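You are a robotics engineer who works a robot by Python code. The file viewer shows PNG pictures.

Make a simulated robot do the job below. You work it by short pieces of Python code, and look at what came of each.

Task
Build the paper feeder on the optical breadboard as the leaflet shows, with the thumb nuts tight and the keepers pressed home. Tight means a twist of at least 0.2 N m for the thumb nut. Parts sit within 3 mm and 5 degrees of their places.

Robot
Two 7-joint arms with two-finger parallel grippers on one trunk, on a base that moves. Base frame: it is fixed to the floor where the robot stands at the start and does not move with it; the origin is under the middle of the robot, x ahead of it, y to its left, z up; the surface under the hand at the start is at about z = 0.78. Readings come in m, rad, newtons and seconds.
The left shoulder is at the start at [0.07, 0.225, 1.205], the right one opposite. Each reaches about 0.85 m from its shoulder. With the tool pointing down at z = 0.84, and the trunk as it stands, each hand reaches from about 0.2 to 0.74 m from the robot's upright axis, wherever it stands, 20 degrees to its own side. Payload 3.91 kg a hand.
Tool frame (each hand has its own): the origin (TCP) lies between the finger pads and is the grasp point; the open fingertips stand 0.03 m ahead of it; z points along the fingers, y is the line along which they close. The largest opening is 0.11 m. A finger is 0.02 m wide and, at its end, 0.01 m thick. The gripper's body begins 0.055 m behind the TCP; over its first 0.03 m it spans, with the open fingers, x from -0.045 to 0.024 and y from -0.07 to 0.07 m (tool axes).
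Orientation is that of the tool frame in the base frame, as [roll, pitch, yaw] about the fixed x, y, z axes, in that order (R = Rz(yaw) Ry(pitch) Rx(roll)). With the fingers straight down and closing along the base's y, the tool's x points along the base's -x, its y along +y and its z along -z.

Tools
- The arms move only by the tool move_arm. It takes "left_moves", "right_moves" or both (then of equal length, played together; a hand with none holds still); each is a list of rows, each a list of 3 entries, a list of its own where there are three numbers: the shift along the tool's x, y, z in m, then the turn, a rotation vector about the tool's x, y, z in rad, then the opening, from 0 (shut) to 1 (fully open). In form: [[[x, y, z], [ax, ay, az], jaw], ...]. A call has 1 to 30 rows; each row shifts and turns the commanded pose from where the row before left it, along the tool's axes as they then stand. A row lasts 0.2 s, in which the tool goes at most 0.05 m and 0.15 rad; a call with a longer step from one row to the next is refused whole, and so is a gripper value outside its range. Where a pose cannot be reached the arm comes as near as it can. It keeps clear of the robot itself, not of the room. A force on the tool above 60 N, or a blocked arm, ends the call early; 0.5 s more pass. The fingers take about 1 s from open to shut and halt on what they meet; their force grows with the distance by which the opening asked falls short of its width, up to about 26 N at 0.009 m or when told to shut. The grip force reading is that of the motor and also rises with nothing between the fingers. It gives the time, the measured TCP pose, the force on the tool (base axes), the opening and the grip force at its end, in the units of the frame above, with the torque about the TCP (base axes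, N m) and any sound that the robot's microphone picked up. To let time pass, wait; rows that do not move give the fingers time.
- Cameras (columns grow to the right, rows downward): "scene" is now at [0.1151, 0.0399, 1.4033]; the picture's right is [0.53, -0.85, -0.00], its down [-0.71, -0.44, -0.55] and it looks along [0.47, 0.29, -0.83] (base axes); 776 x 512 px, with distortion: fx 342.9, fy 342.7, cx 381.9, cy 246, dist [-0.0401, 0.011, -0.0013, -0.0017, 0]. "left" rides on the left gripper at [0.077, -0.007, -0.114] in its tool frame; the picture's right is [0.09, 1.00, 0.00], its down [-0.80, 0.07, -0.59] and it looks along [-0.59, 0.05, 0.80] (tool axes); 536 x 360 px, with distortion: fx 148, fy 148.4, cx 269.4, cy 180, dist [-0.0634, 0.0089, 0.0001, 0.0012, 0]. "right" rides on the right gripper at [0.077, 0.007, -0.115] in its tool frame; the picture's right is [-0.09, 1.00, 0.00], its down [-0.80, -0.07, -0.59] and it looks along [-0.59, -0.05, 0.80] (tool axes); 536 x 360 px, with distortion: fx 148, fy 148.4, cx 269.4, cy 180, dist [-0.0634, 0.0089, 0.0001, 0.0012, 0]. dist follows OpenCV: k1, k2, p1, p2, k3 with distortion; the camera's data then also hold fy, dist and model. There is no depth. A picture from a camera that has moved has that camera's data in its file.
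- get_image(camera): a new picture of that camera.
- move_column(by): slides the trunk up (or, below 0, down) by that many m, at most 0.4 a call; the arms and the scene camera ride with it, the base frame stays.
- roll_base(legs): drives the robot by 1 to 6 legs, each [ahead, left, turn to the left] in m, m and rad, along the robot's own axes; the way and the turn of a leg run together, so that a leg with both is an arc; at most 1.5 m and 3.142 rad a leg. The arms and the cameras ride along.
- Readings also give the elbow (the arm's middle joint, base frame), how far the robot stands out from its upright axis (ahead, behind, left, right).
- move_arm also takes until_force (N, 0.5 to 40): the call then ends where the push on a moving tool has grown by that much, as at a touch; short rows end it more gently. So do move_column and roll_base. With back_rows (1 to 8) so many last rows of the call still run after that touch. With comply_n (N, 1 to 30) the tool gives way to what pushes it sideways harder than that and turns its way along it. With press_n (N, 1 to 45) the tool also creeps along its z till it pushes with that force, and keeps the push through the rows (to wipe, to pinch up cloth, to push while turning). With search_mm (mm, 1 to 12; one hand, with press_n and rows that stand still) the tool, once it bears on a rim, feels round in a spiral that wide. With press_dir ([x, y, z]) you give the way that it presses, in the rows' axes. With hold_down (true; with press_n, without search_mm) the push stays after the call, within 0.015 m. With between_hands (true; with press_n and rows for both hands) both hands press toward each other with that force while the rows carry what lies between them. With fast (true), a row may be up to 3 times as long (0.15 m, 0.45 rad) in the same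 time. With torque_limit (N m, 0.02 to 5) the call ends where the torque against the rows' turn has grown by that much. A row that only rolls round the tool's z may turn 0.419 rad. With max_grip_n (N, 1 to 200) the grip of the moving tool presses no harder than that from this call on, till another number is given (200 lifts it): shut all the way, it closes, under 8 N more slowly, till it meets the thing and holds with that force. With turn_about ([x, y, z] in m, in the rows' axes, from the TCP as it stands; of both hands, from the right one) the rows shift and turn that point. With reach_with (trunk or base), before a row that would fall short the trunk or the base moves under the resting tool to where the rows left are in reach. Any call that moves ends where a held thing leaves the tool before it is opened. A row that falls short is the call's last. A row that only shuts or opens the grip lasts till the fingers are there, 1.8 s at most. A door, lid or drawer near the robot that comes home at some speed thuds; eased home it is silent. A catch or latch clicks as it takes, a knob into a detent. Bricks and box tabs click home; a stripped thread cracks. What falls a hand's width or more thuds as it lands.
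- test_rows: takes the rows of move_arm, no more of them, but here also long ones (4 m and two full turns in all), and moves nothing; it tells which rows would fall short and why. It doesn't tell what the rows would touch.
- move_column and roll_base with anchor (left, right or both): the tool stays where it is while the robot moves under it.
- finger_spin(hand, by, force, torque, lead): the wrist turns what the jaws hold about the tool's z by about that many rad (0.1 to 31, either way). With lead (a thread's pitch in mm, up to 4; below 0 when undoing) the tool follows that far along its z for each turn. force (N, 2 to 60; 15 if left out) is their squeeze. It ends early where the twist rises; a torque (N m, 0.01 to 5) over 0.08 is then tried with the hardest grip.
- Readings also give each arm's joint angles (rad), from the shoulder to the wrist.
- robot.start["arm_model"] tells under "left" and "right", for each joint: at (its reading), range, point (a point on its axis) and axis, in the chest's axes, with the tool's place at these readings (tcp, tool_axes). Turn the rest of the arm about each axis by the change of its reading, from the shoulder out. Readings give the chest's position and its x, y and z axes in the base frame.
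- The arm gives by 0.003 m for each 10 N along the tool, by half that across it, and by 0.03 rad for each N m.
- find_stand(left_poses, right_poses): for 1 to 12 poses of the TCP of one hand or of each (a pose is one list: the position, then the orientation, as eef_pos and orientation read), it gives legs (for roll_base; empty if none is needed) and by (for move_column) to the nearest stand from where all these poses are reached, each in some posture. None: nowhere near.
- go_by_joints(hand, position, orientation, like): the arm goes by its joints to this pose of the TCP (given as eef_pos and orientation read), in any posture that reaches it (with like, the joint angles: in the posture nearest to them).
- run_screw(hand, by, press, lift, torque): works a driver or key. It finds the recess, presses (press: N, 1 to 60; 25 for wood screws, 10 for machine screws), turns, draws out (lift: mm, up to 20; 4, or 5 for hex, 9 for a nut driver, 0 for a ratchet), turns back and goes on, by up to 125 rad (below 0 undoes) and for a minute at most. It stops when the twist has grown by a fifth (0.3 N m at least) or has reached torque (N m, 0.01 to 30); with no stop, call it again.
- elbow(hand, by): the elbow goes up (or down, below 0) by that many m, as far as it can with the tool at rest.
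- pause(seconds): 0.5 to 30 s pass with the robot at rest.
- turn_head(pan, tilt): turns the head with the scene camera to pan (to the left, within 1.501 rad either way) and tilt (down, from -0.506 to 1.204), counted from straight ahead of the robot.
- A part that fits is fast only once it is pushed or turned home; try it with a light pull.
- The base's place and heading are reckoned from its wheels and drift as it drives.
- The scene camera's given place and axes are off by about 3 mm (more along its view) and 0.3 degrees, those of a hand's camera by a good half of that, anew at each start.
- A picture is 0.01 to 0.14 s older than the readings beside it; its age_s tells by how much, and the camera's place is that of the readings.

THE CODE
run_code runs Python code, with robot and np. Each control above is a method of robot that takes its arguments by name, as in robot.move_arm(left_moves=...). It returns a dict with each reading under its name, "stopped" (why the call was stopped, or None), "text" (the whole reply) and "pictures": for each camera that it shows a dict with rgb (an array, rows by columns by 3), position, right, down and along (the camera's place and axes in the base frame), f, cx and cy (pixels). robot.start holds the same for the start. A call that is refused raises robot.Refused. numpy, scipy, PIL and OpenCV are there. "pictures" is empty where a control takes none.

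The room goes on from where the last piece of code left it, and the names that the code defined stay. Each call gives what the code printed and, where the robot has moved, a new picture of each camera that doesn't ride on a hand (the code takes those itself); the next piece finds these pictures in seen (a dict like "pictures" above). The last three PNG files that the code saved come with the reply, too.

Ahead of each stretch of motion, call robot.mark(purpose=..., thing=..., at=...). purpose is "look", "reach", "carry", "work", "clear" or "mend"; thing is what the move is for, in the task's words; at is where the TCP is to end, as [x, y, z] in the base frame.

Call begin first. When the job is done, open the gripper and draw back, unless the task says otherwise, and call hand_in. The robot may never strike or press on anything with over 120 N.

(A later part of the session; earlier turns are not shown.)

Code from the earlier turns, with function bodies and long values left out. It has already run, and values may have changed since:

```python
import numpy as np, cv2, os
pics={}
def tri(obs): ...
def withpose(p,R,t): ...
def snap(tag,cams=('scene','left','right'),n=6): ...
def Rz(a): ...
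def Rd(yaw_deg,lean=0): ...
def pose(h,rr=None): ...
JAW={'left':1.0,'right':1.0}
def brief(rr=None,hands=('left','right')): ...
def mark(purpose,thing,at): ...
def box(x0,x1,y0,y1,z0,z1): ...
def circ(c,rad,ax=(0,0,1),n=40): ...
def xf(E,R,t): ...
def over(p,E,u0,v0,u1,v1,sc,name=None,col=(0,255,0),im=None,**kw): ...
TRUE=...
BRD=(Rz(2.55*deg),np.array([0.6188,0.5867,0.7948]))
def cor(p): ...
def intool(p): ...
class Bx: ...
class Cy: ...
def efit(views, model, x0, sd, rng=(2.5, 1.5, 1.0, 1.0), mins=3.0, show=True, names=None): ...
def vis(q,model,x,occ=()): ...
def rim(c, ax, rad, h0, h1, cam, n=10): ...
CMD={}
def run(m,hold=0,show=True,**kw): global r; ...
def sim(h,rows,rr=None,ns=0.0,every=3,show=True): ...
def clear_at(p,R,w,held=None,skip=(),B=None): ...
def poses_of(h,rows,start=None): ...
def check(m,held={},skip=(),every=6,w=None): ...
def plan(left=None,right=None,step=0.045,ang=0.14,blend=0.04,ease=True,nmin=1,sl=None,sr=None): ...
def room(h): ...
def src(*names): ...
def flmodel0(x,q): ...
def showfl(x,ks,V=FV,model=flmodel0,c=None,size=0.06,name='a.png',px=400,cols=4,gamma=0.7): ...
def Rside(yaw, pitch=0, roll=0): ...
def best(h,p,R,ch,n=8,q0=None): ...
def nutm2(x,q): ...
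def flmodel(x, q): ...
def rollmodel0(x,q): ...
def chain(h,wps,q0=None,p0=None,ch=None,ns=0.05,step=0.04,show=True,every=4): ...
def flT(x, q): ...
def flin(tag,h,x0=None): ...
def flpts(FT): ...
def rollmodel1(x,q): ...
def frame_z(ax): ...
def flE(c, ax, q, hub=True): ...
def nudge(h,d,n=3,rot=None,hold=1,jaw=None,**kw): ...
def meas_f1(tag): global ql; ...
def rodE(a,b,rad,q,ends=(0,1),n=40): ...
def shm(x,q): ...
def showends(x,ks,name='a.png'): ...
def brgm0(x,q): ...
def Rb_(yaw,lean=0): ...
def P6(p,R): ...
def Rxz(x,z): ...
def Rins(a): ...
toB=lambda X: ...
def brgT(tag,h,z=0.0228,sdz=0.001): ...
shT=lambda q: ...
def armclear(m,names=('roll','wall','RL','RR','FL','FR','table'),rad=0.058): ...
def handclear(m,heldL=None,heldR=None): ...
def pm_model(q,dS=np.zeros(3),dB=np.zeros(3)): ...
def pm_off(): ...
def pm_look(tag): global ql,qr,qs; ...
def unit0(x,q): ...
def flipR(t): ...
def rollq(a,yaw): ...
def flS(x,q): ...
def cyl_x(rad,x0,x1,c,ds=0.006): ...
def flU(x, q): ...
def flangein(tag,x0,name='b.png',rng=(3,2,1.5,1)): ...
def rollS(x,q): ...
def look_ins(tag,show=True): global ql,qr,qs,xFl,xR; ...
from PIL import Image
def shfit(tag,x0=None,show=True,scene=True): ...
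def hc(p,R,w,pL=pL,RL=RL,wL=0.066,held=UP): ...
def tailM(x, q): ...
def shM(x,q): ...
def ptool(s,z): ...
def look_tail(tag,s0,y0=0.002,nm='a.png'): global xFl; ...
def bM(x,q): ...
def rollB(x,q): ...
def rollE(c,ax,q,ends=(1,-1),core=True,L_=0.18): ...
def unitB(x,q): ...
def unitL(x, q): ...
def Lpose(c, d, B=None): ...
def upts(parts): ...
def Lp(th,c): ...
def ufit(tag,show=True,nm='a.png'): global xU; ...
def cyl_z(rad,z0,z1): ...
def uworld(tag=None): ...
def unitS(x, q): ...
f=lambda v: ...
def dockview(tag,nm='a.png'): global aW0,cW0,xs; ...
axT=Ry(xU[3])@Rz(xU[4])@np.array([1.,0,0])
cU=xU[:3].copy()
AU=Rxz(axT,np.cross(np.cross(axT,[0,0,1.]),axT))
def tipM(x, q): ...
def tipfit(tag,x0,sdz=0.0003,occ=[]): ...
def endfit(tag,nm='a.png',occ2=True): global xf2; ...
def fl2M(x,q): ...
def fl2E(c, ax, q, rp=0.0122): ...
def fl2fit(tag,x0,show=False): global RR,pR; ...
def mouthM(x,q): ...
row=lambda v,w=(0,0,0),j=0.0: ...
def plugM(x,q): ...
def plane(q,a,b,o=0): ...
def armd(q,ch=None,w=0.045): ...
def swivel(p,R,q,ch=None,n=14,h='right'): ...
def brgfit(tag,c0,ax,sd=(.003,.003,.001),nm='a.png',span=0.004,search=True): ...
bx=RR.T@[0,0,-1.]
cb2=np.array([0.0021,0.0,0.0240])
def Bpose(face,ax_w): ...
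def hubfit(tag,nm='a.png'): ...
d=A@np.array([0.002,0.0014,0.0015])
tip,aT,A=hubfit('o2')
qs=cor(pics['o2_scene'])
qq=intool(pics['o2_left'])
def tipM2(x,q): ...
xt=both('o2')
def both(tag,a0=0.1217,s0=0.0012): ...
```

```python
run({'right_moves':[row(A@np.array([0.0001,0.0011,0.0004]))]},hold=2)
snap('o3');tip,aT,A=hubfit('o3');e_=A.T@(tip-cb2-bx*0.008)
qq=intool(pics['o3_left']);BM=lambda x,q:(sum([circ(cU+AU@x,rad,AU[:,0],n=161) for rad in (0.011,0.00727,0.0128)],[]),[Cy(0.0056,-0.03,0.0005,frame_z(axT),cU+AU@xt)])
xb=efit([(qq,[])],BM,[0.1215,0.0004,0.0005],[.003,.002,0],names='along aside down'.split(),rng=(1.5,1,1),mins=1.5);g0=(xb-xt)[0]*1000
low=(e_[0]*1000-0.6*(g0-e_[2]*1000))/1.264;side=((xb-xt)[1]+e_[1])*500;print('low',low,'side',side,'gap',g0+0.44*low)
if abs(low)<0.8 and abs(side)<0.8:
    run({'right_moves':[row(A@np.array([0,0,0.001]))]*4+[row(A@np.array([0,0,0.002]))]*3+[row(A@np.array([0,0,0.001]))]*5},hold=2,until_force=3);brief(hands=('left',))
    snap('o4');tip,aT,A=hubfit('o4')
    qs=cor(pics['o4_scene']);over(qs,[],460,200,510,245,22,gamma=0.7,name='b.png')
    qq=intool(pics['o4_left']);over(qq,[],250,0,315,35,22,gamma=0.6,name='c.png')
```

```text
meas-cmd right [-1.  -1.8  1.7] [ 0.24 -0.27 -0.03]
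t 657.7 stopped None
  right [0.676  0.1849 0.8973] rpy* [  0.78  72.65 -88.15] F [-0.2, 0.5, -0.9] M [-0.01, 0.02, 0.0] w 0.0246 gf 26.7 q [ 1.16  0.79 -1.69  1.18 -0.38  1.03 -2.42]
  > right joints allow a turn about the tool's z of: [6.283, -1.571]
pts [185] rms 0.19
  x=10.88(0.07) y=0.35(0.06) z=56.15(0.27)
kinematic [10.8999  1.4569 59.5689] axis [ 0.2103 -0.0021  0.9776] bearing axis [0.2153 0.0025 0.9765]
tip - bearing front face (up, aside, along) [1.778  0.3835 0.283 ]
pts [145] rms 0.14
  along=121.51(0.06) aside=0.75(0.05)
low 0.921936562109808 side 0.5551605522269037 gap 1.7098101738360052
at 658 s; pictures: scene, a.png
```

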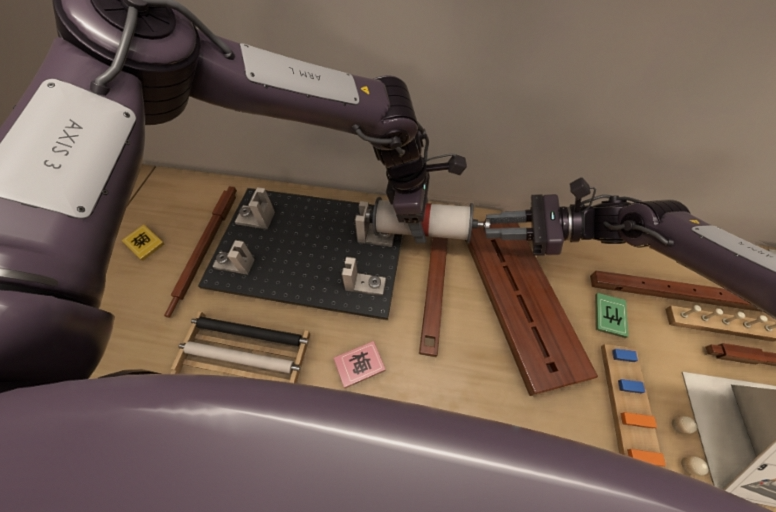

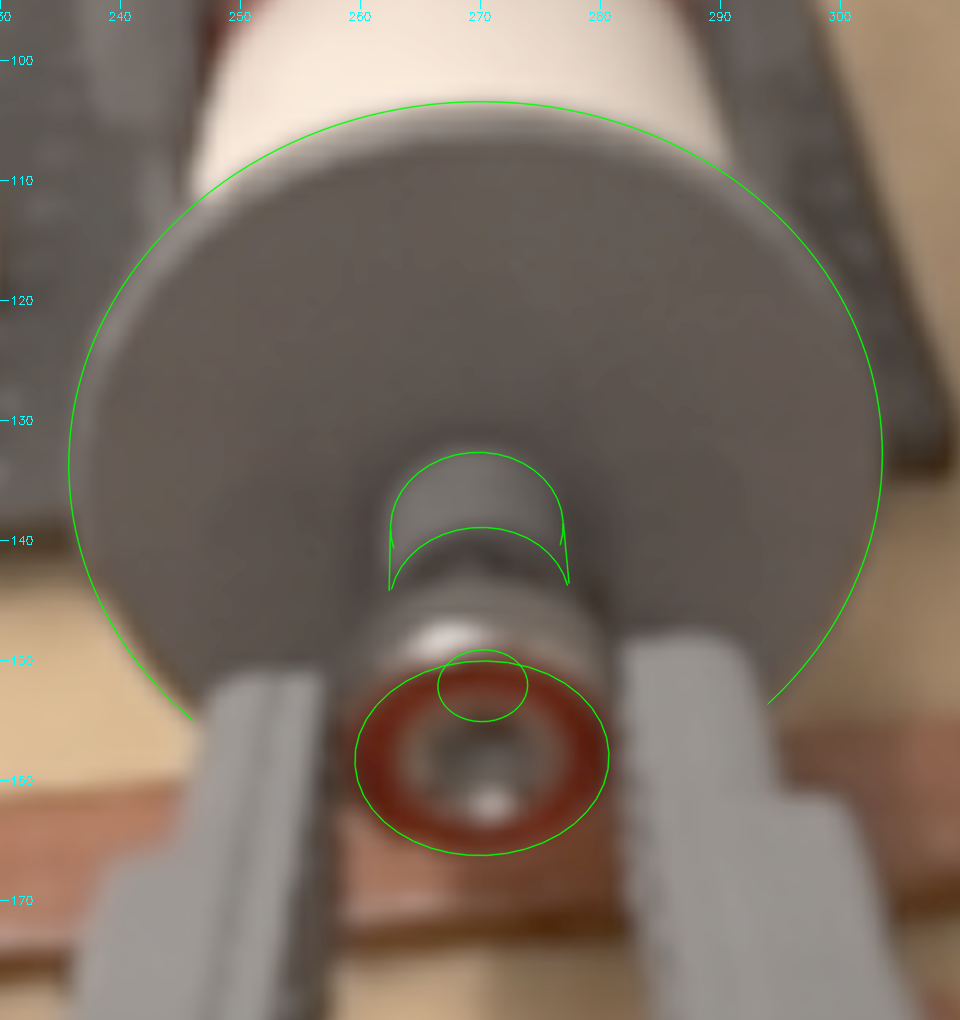

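```python
run({'right_moves':[row(A@np.array([0.0007,0.0004,0.0005]))]+[row(A@np.array([0,0,0.001]))]*4+[row(A@np.array([0,0,0.002]))]*4},hold=2,until_force=3);brief(hands=('left',))
snap('o4');tip,aT,A=hubfit('o4')
qs=cor(pics['o4_scene']);over(qs,[],460,200,510,245,22,gamma=0.7,name='b.png')
qq=intool(pics['o4_left']);over(qq,[],250,0,315,35,22,gamma=0.6,name='c.png')
```

```text
meas-cmd right [-0.5  0.9  0.1] [ 0.24 -0.31 -0.14]
t 660.1 stopped None
  right [0.6767 0.2001 0.8953] rpy* [  0.89  72.65 -88.15] F [-0.7, 0.3, -0.8] M [0.01, 0.04, -0.03] w 0.0246 gf 25.8 q [ 1.15  0.78 -1.68  1.18 -0.38  1.   -2.41]
  > right joints allow a turn about the tool's z of: [6.109, -1.571]
t 660.1 stopped None
  left [0.6745 0.3448 0.8874] rpy* [ 0.09 16.27 91.08] F [-0.1, -1.0, -3.9] M [-0.03, 0.02, 0.04] w 0.065 gf 26.0 q [ 1.75  0.25 -2.22  1.37 -0.71  0.38 -1.87]
  > right joints allow a turn about the tool's z of: [6.109, -1.571]
pts [151] rms 0.2
  x=7.65(0.07) y=-0.28(0.07) z=43.14(0.25)
kinematic [ 8.5712  0.6103 44.3914] axis [ 0.2093 -0.0052  0.9778] bearing axis [0.2153 0.0025 0.9765]
tip - bearing front face (up, aside, along) [  1.453   -0.1323 -13.1101]
at 660 s; pictures: scene, a.png, b.png, c.png
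```

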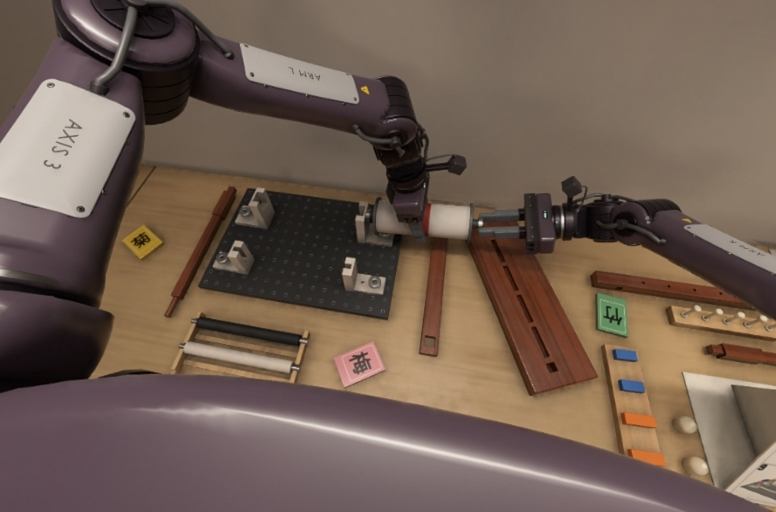

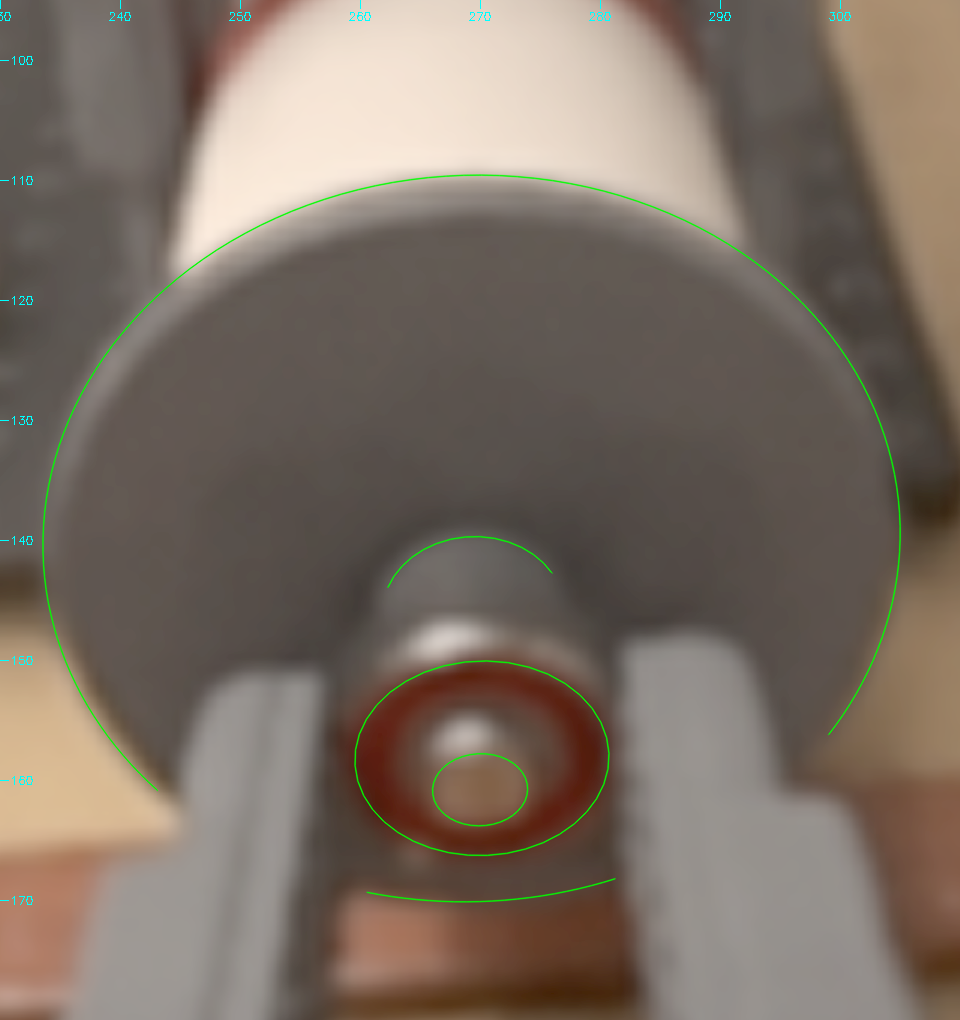

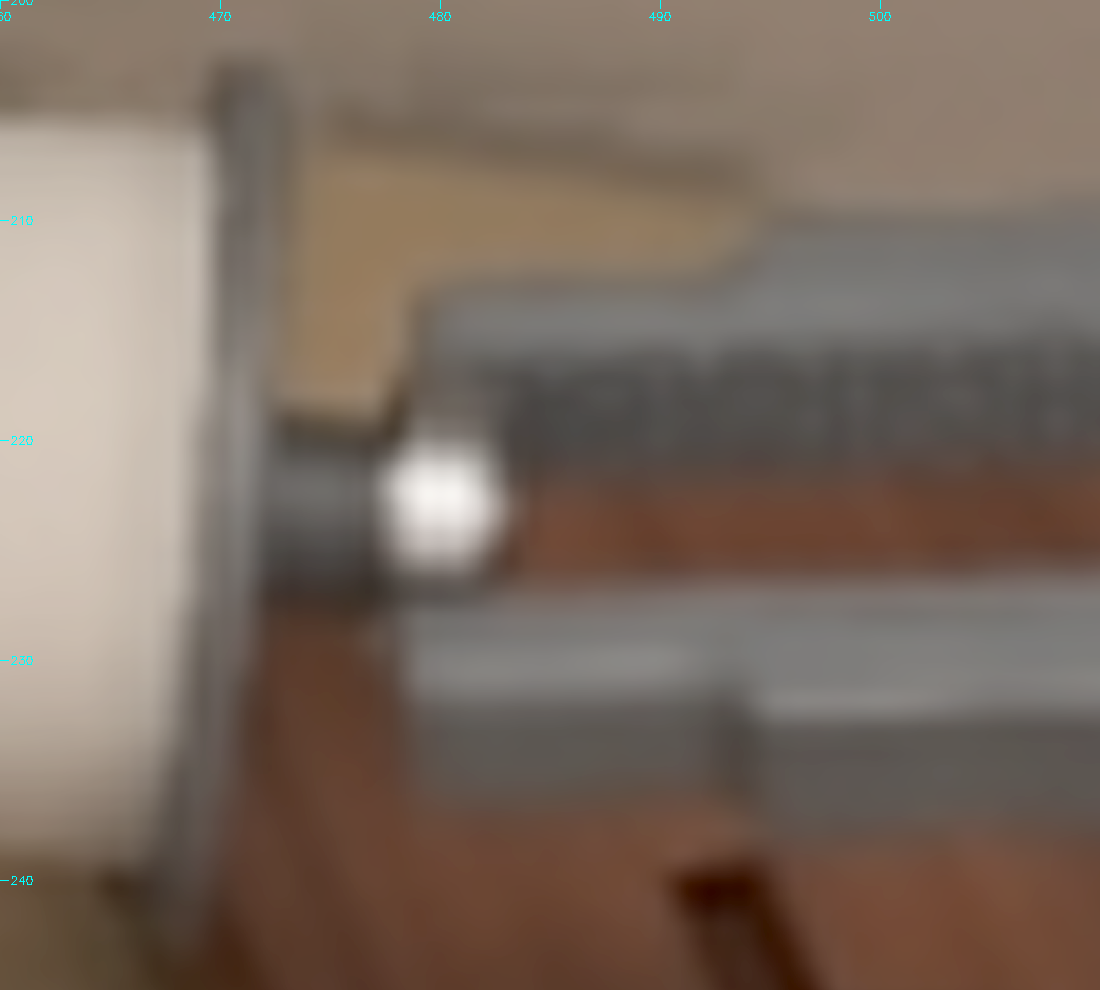

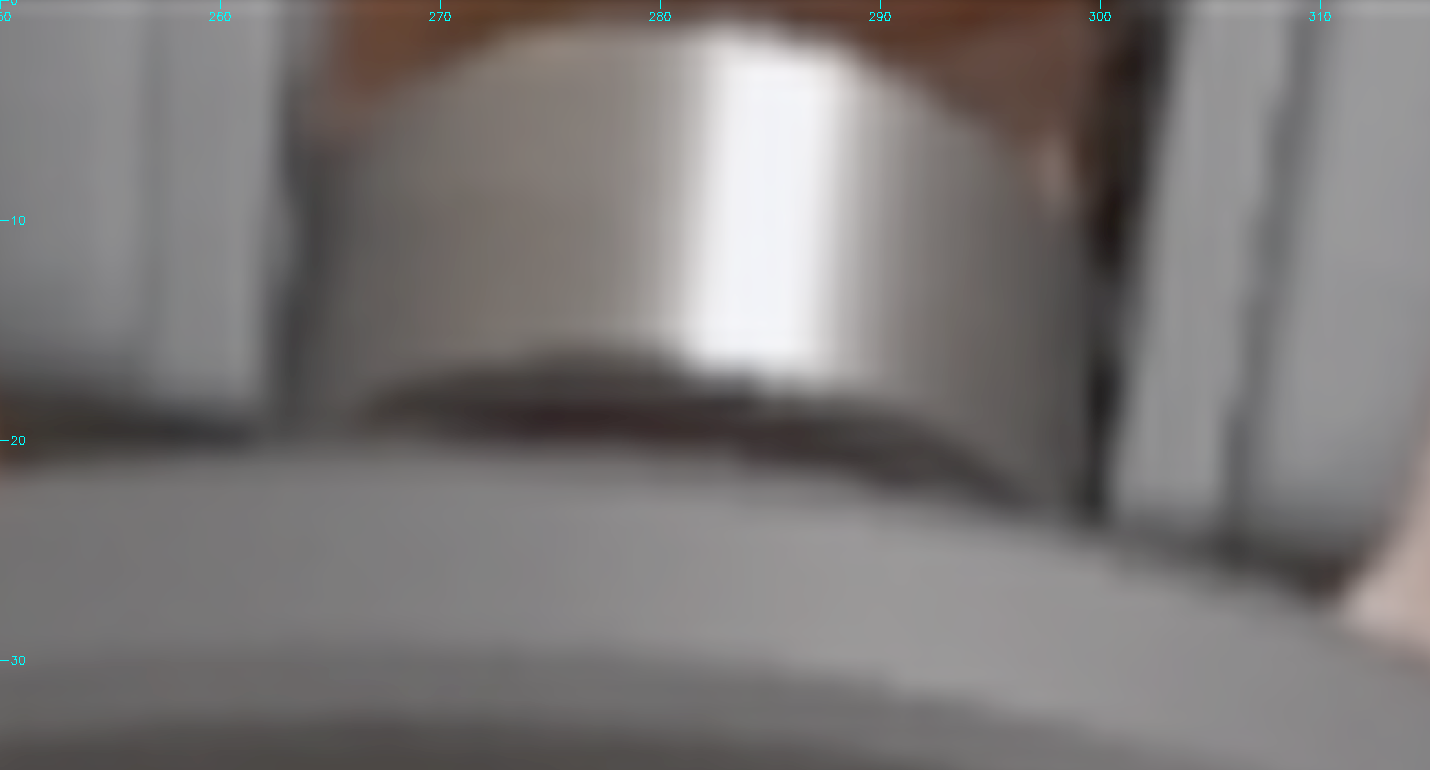

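```python
rd=pics['n5a_right']['read'];pR_,RR_2=pose('right',rd);qk=withpose(pics['n5a_right'],RR_2@TRUE['right'][0],pR_+RR_2@TRUE['right'][1])
over(qk,[],78,45,258,165,8,gamma=0.9,name='a.png',ticks=10)
qs=cor(pics['o4_scene']);over(qs,[],590,335,690,475,8,gamma=0.9,name='b.png',ticks=10)
print([k for k in pics if 'leaf' in k.lower()])
import glob;print(sorted(glob.glob('*.png'))[:60])
```

```text
['leaf1']
['a.png', 'b.png', 'c.png', 'left.png', 'right.png', 'scene.png']
at 660 s; pictures: a.png, b.png
```

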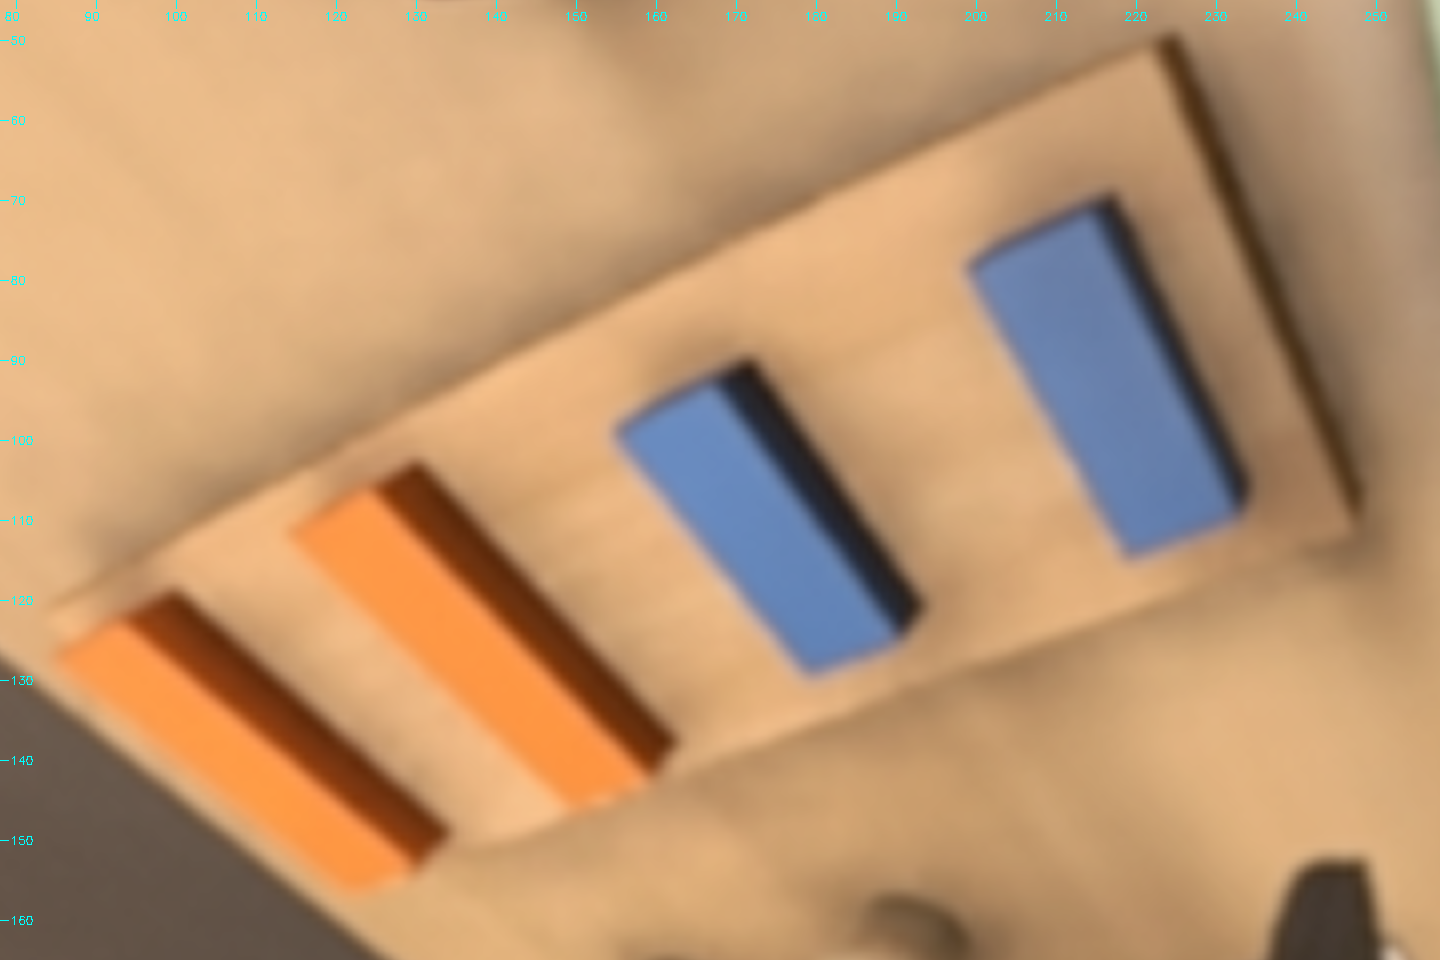

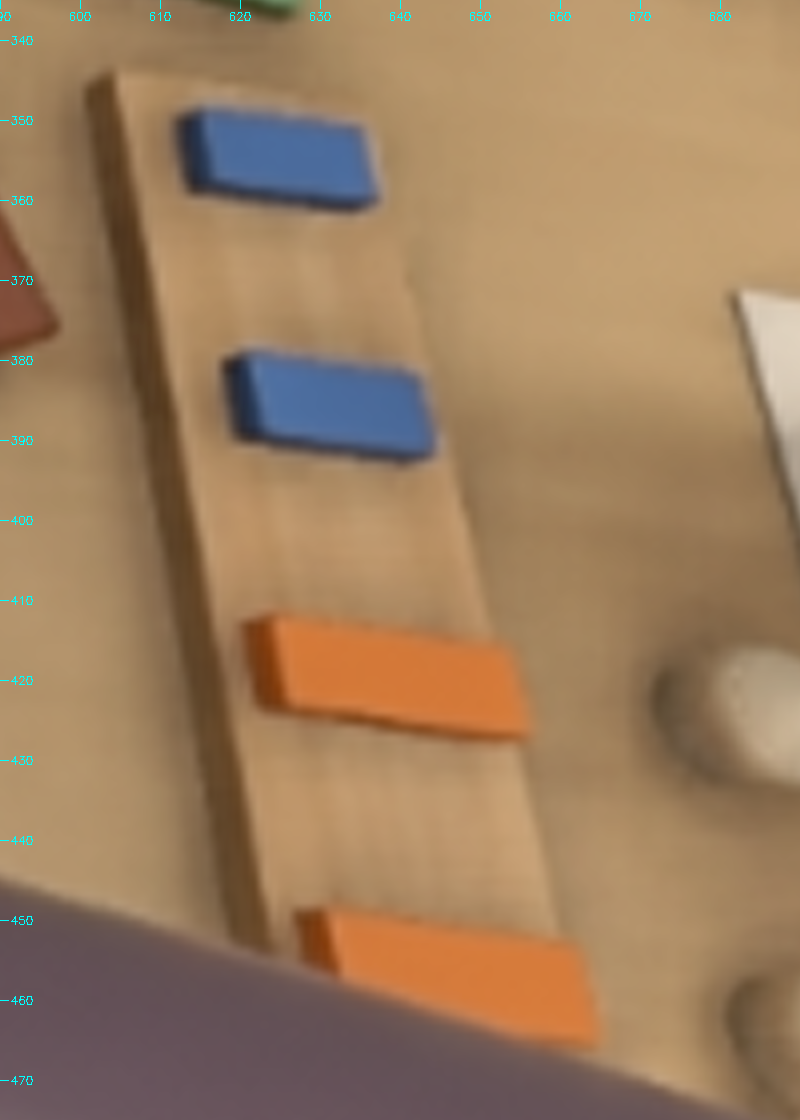

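```python
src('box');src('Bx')
def kpE(c,R,L,Wd,T):  # c: centre of top face; R columns: long axis, short axis, up
    E=xf(box(-L/2,L/2,-Wd/2,Wd/2,-T,0),R,c);return E,[Bx(-L/2+.0003,L/2-.0003,-Wd/2+.0003,Wd/2-.0003,-T+.0003,-.0003).mv(R,c)]
KP={}
for nm_,a_,b_,L_ in (('b2',(624.5,354.8),(216,92),0.0376),('b1',(632.3,385.5),(172.5,110.5),0.0376),('o2',(639.8,419.8),(136.5,126.5),0.0494),('o1',(647.5,457.5),(108,140),0.0494)):
    X,e=tri([(qs,*a_),(qk,*b_)])
    def M(x,q):
        o=np.zeros(3) if q is qk else x[7:10];return kpE(x[:3]+o,Rz(np.pi/2+x[3]),x[4],x[5],x[6])
    x=efit([(qk,[]),(qs,[])],M,np.r_[X,0.0,L_,0.017,0.01,0,0,0],[.003,.003,.002,.03,.002,.002,.003,.0015,.0015,.0015],names='x y z yaw L W T ox oy oz'.split(),rng=(2.5,2,1.5,1));KP[nm_]=x
print(pics['leaf1'].keys() if isinstance(pics['leaf1'],dict) else type(pics['leaf1']))
print([k for k in pics][:400])
```

```text
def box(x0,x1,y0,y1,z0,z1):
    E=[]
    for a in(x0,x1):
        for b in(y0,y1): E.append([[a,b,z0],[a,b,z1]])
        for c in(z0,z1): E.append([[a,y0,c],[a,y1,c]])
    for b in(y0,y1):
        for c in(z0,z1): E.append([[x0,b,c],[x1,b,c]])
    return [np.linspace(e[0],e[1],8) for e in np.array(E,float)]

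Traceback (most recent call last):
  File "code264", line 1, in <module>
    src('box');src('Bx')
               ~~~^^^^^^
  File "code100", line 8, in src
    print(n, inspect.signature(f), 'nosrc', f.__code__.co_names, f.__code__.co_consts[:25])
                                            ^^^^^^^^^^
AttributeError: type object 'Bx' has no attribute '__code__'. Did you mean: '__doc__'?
at 660 s; pictures: none, as the robot has not moved
```

```python
def kpE(c,R,L,Wd,T):  # c: centre of top face; R columns: long axis, short axis, up
    E=xf([np.linspace(e[0]+(e[-1]-e[0])*0.08,e[-1]-(e[-1]-e[0])*0.08,max(5,int(np.linalg.norm(e[-1]-e[0])/0.0015))) for e in box(-0.5,0.5,-0.2,0.2,-0.1,0)[:0]],R,c) if False else []
    for e,n_ in zip(box(-L/2,L/2,-Wd/2,Wd/2,-T,0),(5,5,10,10,5,5,10,10,20,20,20,20)): E.append(np.linspace(e[0]+(e[-1]-e[0])*0.1,e[-1]-(e[-1]-e[0])*0.1,n_)@R.T+c)
    return E,[Bx(-L/2+.0003,L/2-.0003,-Wd/2+.0003,Wd/2-.0003,-T+.0003,-.0003).mv(R,c)]
KP={}
for nm_,a_,b_,L_ in (('b2',(625.5,354.8),(216,92),0.0376),('b1',(632.3,385.5),(172.5,110.5),0.0376),('o2',(639.8,419.8),(136.5,126.5),0.0494),('o1',(647.5,457.5),(108,140),0.0494)):
    X,e=tri([(qs,*a_),(qk,*b_)])
    def M(x,q):
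        o=np.zeros(3) if q is qk else x[7:10];return kpE(x[:3]+o,Rz(np.pi/2+x[3]),x[4],x[5],x[6])
    x=efit([(qk,[]),(qs,[])],M,np.r_[X,0.0,L_,0.017,0.01,0,0,0],[.003,.003,.002,.03,.002,.002,.003,.0015,.0015,.0015],names='x y z yaw L W T ox oy oz'.split(),rng=(2.5,2,1.5,1));KP[nm_]=x
over(qk,sum([vis(qk,M,x) for x in KP.values()],[]),78,45,258,165,8,gamma=0.9,name='a.png',ticks=10)
print(type(pics['leaf1']),[k for k in pics][:150])
```

```text
pts [96, 102] rms 0.13
  x=495.58(0.35) y=-70.93(0.21) z=808.09(0.91) yaw=42.84(3.69) L=37.49(0.22) W=17.49(0.13) T=10.74(0.24) ox=0.36(0.82) oy=0.20(0.82) oz=-0.09(1.15)
pts [100, 100] rms 0.16
  x=440.68(0.59) y=-73.22(0.20) z=807.68(0.82) yaw=42.73(4.09) L=37.62(0.20) W=17.57(0.13) T=10.28(0.17) ox=0.37(0.91) oy=0.10(0.82) oz=0.25(1.17)
pts [104, 98] rms 0.22
  x=385.82(0.80) y=-75.71(0.20) z=807.65(0.75) yaw=39.18(3.86) L=49.77(0.25) W=17.72(0.14) T=10.38(0.15) ox=0.17(0.99) oy=0.10(0.82) oz=0.22(1.19)
pts [103, 82] rms 0.25
  x=331.39(0.96) y=-77.54(0.20) z=807.78(0.69) yaw=43.76(4.84) L=49.49(0.23) W=17.14(0.18) T=10.49(0.14) ox=0.36(1.06) oy=-0.31(0.83) oz=0.41(1.20)
<class 'dict'> ['s_scene', 's_left', 's_right', 'leaf1', 'A_scene', 'A_left', 'A_right', 'B_scene', 'B_left', 'B_right', 'C_scene', 'C_left', 'D_scene', 'D_left', 'D_right', 'E_scene', 'E_left', 'E_right', 'F_scene', 'F_left', 'F_right', 'G_scene', 'G_left', 'G_right', 'H_scene', 'H_left', 'I_scene', 'I_left', 'J_scene', 'J_left', 'J_right', 'K_scene', 'K_left', 'K_right', 'L_scene', 'L_left', 'L_right', 'M_scene', 'M_left', 'M_right', 'N_scene', 'N_left', 'N_right', 'O_scene', 'O_left', 'O_right', 'P_scene', 'P_left', 'P_right', 'Q_scene', 'Q_left', 'Q_right', 'R_scene', 'R_left', 'R_right', 'S_scene', 'S_left', 'S_right', 'T_scene', 'T_left', 'T_right', 'U_scene',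 'U_left', 'V_scene', 'V_left', 'V_right', 'W_scene', 'W_left', 'X_scene', 'X_left', 'Y_scene', 'Y_left', 'Z0_scene', 'Z0_left', 'Z1_scene', 'Z1_left', 'Z2_scene', 'Z2_left', 'Z3_scene', 'Z3_left', 'Z4_scene', 'Z4_left', 'Z5_scene', 'Z5_left', 'a_scene', 'a_left', 'b_left', 'c_scene', 'c_left', 'd_scene', 'd_left', 'e_scene', 'e_left', 'f_scene', 'f_left', 'g_scene', 'g_left', 'h_scene', 'h_left', 'i_scene', 'i_left', 'j_scene', 'j_left', 'k_scene', 'k_left', 'l_left', 'm_scene', 'm_left', 'm_right', 'n_scene', 'n_left', 'n3a_scene', 'n3a_left', 'n3b_scene', 'n3b_left', 'n3c_scene', 'n3c_left', 'n3d_scene', 'n3d_left', 'fl0_scene', 'fl0_left', 'n4a_scene', 'n4a_left', 'n4a_right', 'n4b_scene', 'n4b_right', 'n4c_right', 'n4d_scene', 'n4d_left', 'n4d_right', 'n4e_right', 'n4f_scene', 'n4f_left', 'n4f_right', 'n4g_right', 'n4h_right', 'n4h_scene', 'n4i_right', 'n4i_scene', 'n4j_right', 'n4j_scene', 'n4k_right', 'n4k_scene', 'n4l_right', 'n4l_scene', 'n4m_right', 'n4m_scene', 'f1a_scene', 'f1a_left', 'f1a_right']
at 660 s; pictures: a.png
```

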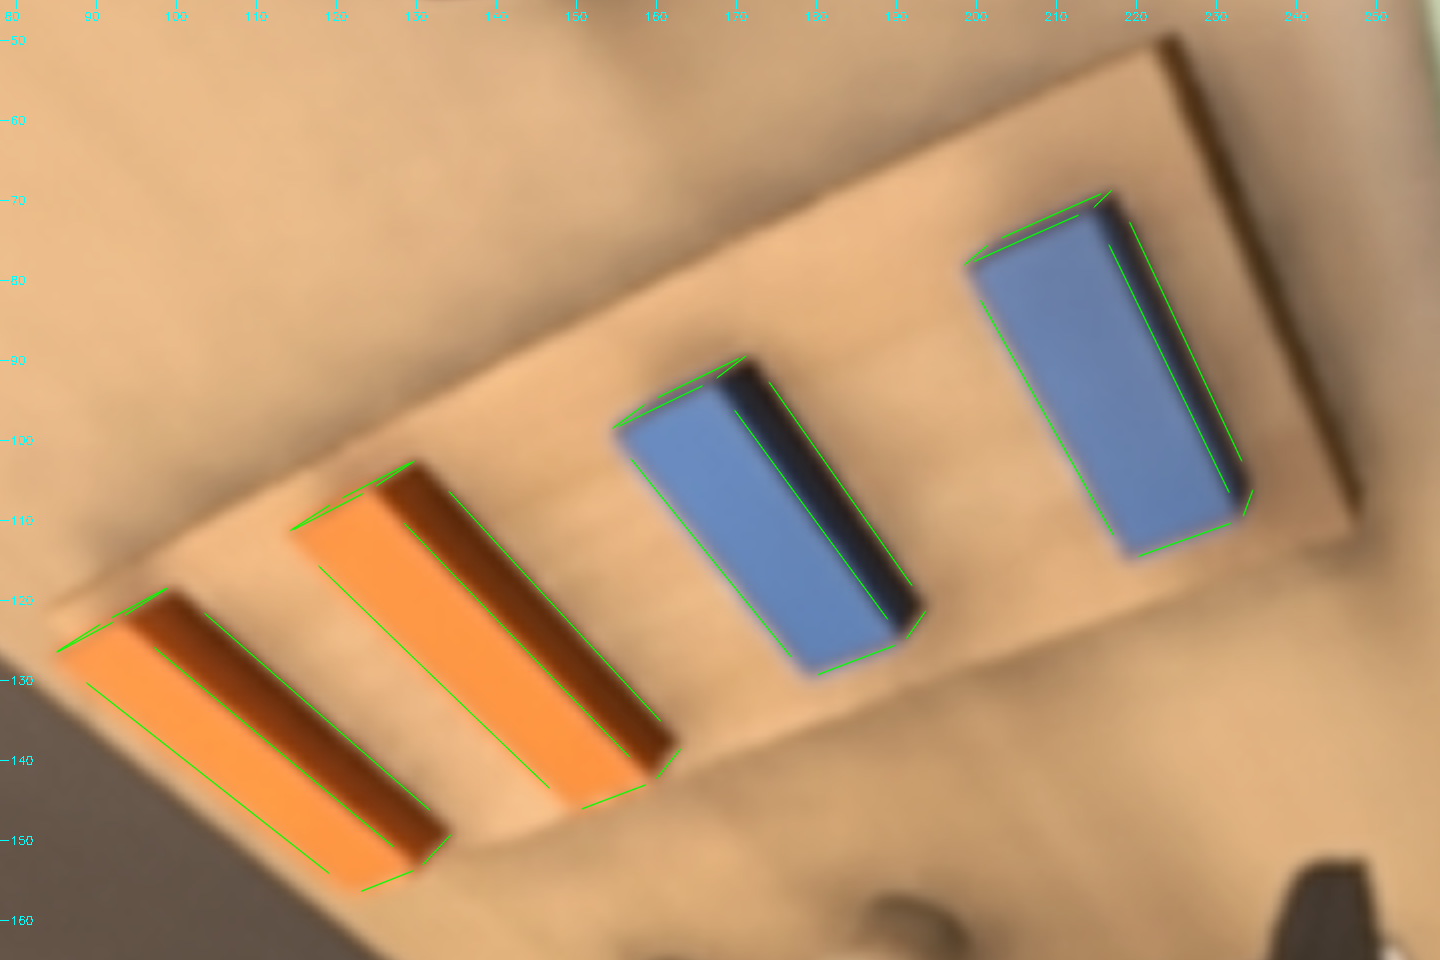

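```python
print(pics['leaf1']['rgb'].shape)
Image.fromarray(pics['leaf1']['rgb']).resize((1552,1024),Image.LANCZOS).save('a.png')
Image.fromarray(pics['n4b_scene']['rgb']).resize((1552,1024),Image.LANCZOS).save('b.png')
```

```text
(512, 776, 3)
at 660 s; pictures: a.png, b.png
```

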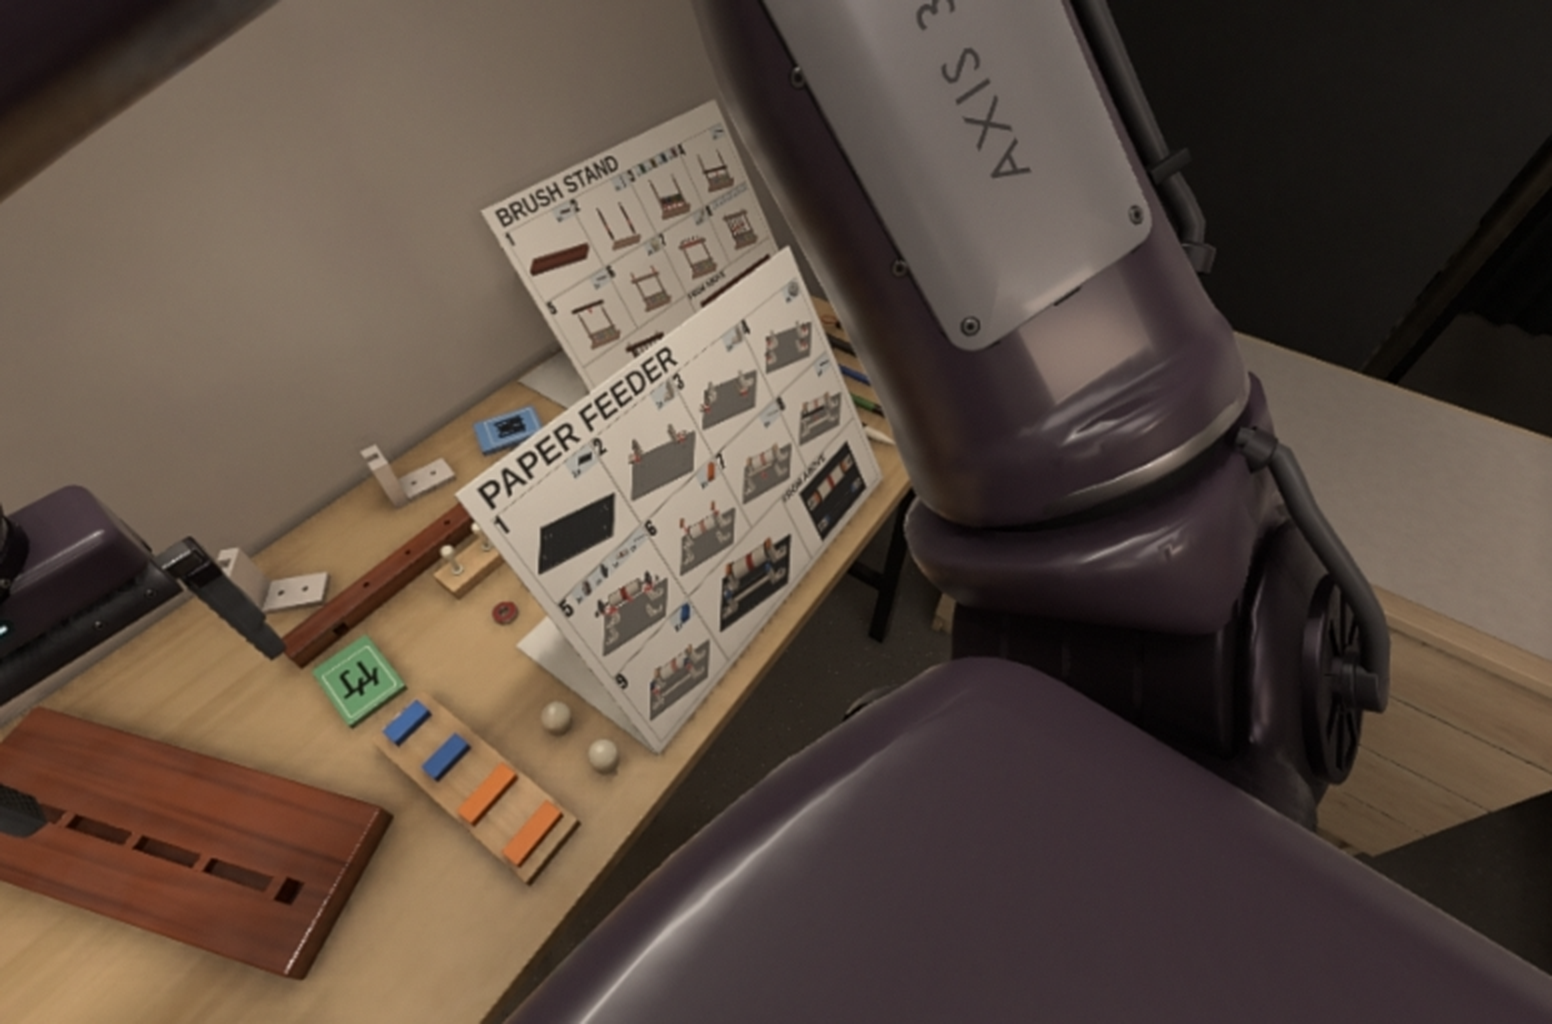

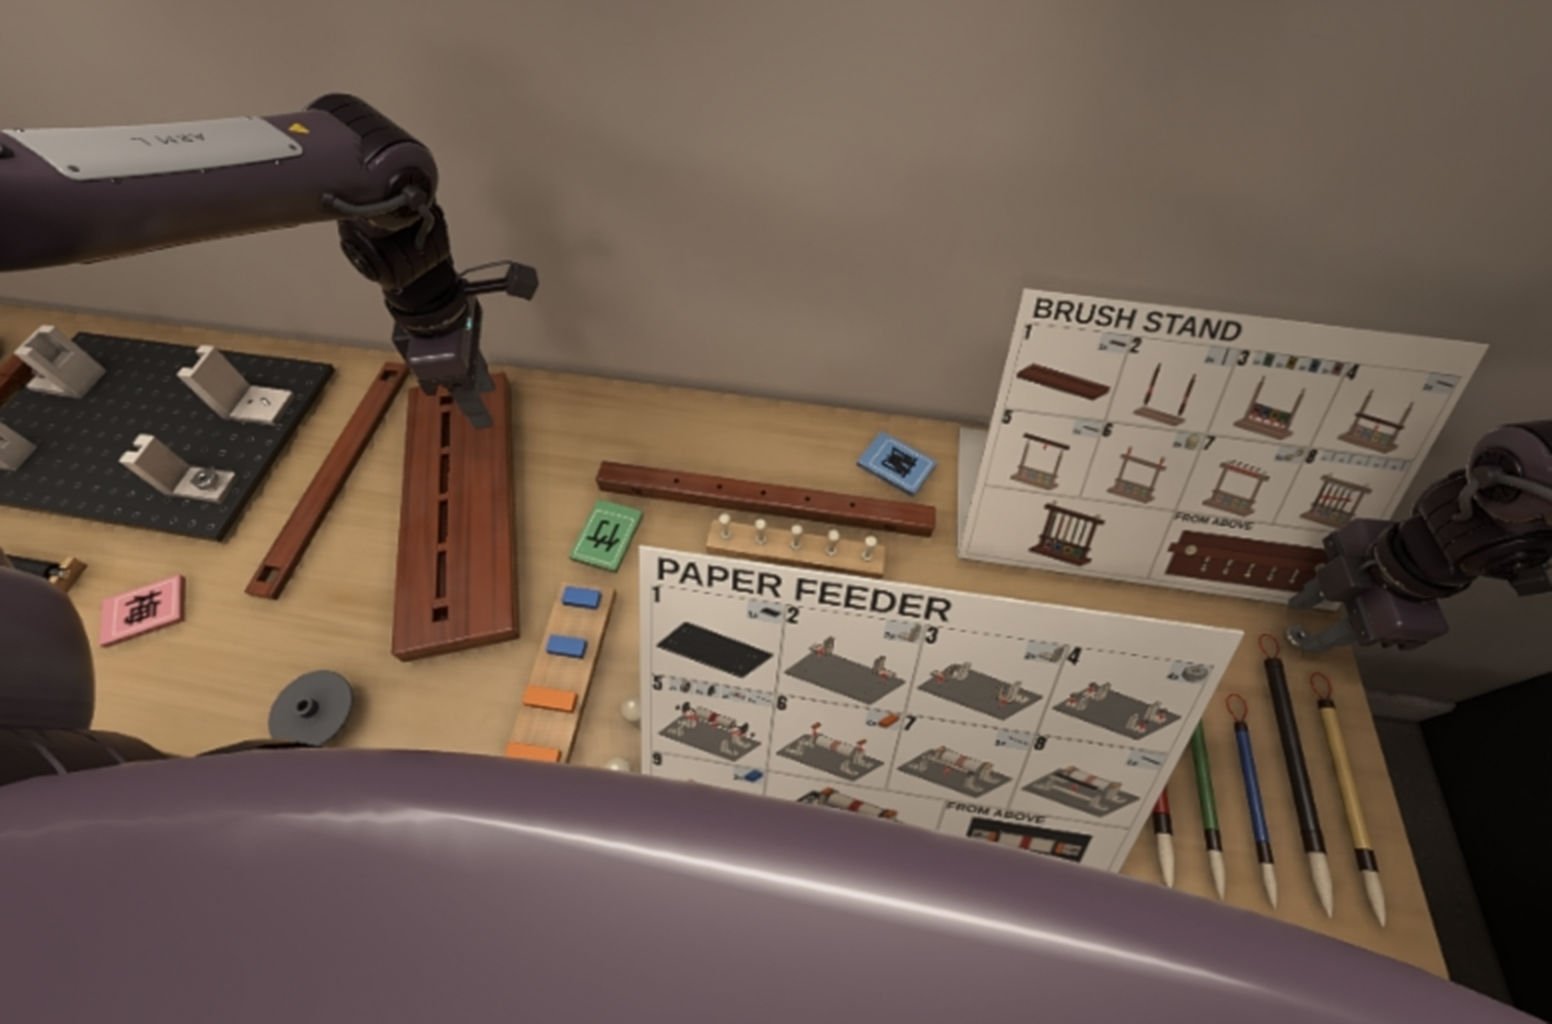

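```python
UP4=upts([(0.033,-0.09,0.09),(0.04,-0.095,-0.09),(0.04,0.09,0.095),(0.025,0.094,0.095),(0.025,-0.095,-0.094),(0.0085,0.095,0.108),(0.0085,-0.108,-0.095),(0.013,-0.116,-0.108),(0.013,0.108,0.1165),(0.005,0.116,0.1202)])
CMD['left']=pose('left');CMD['right']=pose('right');pR,RR=CMD['right'];cW,aW=uworld();cb0=(cW-BRD[1])@BRD[0];ab0=aW@BRD[0];print(cb0,ab0)
dn_=np.array([0,-1.,0])
wl=[(*Lpose(cb0+[0,-0.008,0.001],ab0),0.0),(*Lpose([0.05,-0.247,0.139],dn_),0.0),(*Lpose([0.05,0.002,0.139],dn_),0.0),(*Lpose([0.05,0.002,0.106],dn_),0.0)]
Rk=Rd(180+2.4);kW=KP['o2'][:3];pk=kW-Rk@[0,0,0.0212];pa=pk+[0,0,0.045]
p1=pR-RR@bx*0.04
wr=[(np.array([0.58,0.07,0.93]),Rxz([0.3,0.65,0.7],[0,0.7,-0.7]),0.5),(np.array([0.44,-0.04,0.90]),Rd(205),0.62),(pa,Rk,0.62)]
m0=plan(right=[(p1,RR,0.34)],step=0.02);m0={'right_moves':[row([0,0,0],j=0.34)]+[[a[0],a[1],0.34] for a in m0['right_moves']]}
CMD['right']=(p1,RR);j_=JAW['right'];JAW['right']=0.34
m=plan(left=wl,right=wr,step=0.022,blend=0.015);CMD['right']=(pR,RR);JAW['right']=j_
mm={'left_moves':[row([0,0,0])]*len(m0['right_moves'])+m['left_moves'],'right_moves':m0['right_moves']+m['right_moves']}
check(mm,held={'left':UP4},every=4);handclear(mm,heldL=UP4);armclear(mm,names=('wall','beam','pegs','table'),rad=0.05)
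for q,_ in sim('right',mm['right_moves'],show=False)[::3]: print(armd(q,w=0.068))
print([round(min(v for k,v in clear_at(p,R,0.065,UP4).items() if k[1] in('RR','RL'))*1000) for p,R,w in poses_of('left',mm['left_moves'])])
```

```text
[ 0.0491 -0.2389  0.0839] [-0.0009 -0.9958  0.0918]
22 rows: every row is in reach
 clearance left {'held-RR': (-1, 0), 'held-RL': (9, 20), 'held-nutRR': (11, 0)}
 clearance right {}
   3 [0.67  0.334 0.894] [ 1.76  0.23 -2.22  1.37 -0.72  0.38 -1.86] e 0.000 elbow [0.49 0.59 1.29]
   7 [0.67  0.363 0.945] [ 1.9   0.26 -2.22  1.44 -0.84  0.44 -1.86] e 0.000 elbow [0.48 0.6  1.33]
   11 [0.669 0.438 0.945] [ 1.95  0.43 -2.3   1.53 -0.83  0.44 -1.97] e 0.000 elbow [0.46 0.66 1.33]
   15 [0.667 0.513 0.945] [ 2.    0.58 -2.39  1.57 -0.82  0.46 -2.11] e 0.000 elbow [0.44 0.7  1.34]
   19 [0.666 0.582 0.935] [ 2.02  0.69 -2.48  1.54 -0.81  0.49 -2.25] e 0.000 elbow [0.42 0.73 1.33]
   21 [0.666 0.583 0.912] [ 1.97  0.68 -2.48  1.51 -0.77  0.46 -2.25] e 0.000 elbow [0.43 0.72 1.32]
   3 [0.665 0.15  0.904] [ 1.2   0.87 -1.73  1.22 -0.43  1.04 -2.43] e 0.000 elbow [ 0.39 -0.12  1.16]
   7 [0.603 0.092 0.924] [ 1.41  1.16 -1.81  1.59 -0.72  0.74 -2.33] e 0.000 elbow [ 0.33 -0.17  1.21]
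   11 [0.538 0.037 0.924] [ 1.52  1.42 -1.81  1.91 -0.96  0.37 -2.07] e 0.000 elbow [ 0.26 -0.2   1.23]
   15 [ 0.47  -0.016  0.909] [ 1.54  1.56 -1.81  2.14 -1.19 -0.02 -1.65] e 0.000 elbow [ 0.21 -0.21  1.24]
   19 [ 0.403 -0.065  0.885] [ 1.49  1.71 -1.87  2.23 -1.26 -0.22 -1.28] e 0.000 elbow [ 0.17 -0.2   1.24]
   21 [ 0.382 -0.078  0.875] [ 1.47  1.79 -1.9   2.24 -1.21 -0.24 -1.22] e 0.000 elbow [ 0.14 -0.2   1.24]
 hands {'Lheld-Rfing': (5, 0)}
 arm left {}
 arm right {}
{'upper': 83, 'fore': 84, 'wrist': 208, 'body': 203, 'cam': 294, 'fing': 338}
{'upper': 90, 'fore': 71, 'wrist': 173, 'body': 168, 'cam': 261, 'fing': 294}
{'upper': 135, 'fore': 76, 'wrist': 131, 'body': 155, 'cam': 234, 'fing': 267}
{'upper': 180, 'fore': 95, 'wrist': 116, 'body': 111, 'cam': 199, 'fing': 226}
{'upper': 223, 'fore': 108, 'wrist': 96, 'body': 92, 'cam': 173, 'fing': 187}
{'upper': 245, 'fore': 125, 'wrist': 100, 'body': 100, 'cam': 157, 'fing': 131}
{'upper': 264, 'fore': 122, 'wrist': 91, 'body': 74, 'cam': 134, 'fing': 86}
{'upper': 301, 'fore': 101, 'wrist': 69, 'body': 55, 'cam': 92, 'fing': 61}
[-1, -1, -1, -1, -1, -1, 3, 8, 9, 9, 17, 27, 25, 23, 17, 15, 15, 15, 16, 22, 22, 22, 22, 22, 22, 22, 22, 22, 22, 22, 22, 22, 22, 22, 16, 15, 15, 15, 11, 10, 9, 9, 9, 9]
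at 660 s; pictures: scene
```

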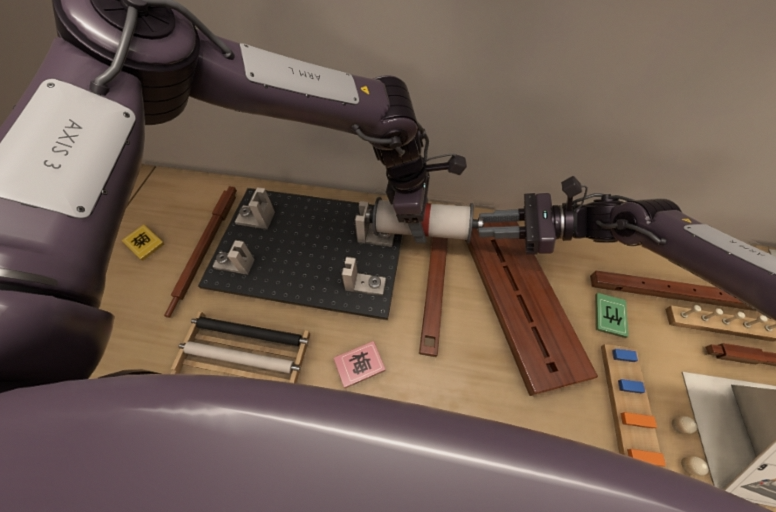

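```python
mark('clear','bearing 2',p1)
run(m0,hold=0)
snap('p0')
qq=intool(pics['p0_right']);over(qq,[],230,95,310,180,10,gamma=0.6,name='a.png')
qs=cor(pics['p0_scene']);over(qs,[],350,190,510,250,10,gamma=0.7,name='b.png')
```

```text
meas-cmd right [ 1.6 -1.3  0.2] [-0.    0.09  0.16]
t 661.7 stopped None
  right [0.6789 0.159  0.8989] rpy* [  0.61  72.65 -88.27] F [0.1, 1.2, -0.2] M [-0.03, -0.01, 0.01] w 0.0378 gf 0.1 q [ 1.18  0.82 -1.72  1.14 -0.39  1.09 -2.44]
  > right joints allow a turn about the tool's z of: [6.283, -1.745]
at 662 s; pictures: scene, a.png, b.png
```

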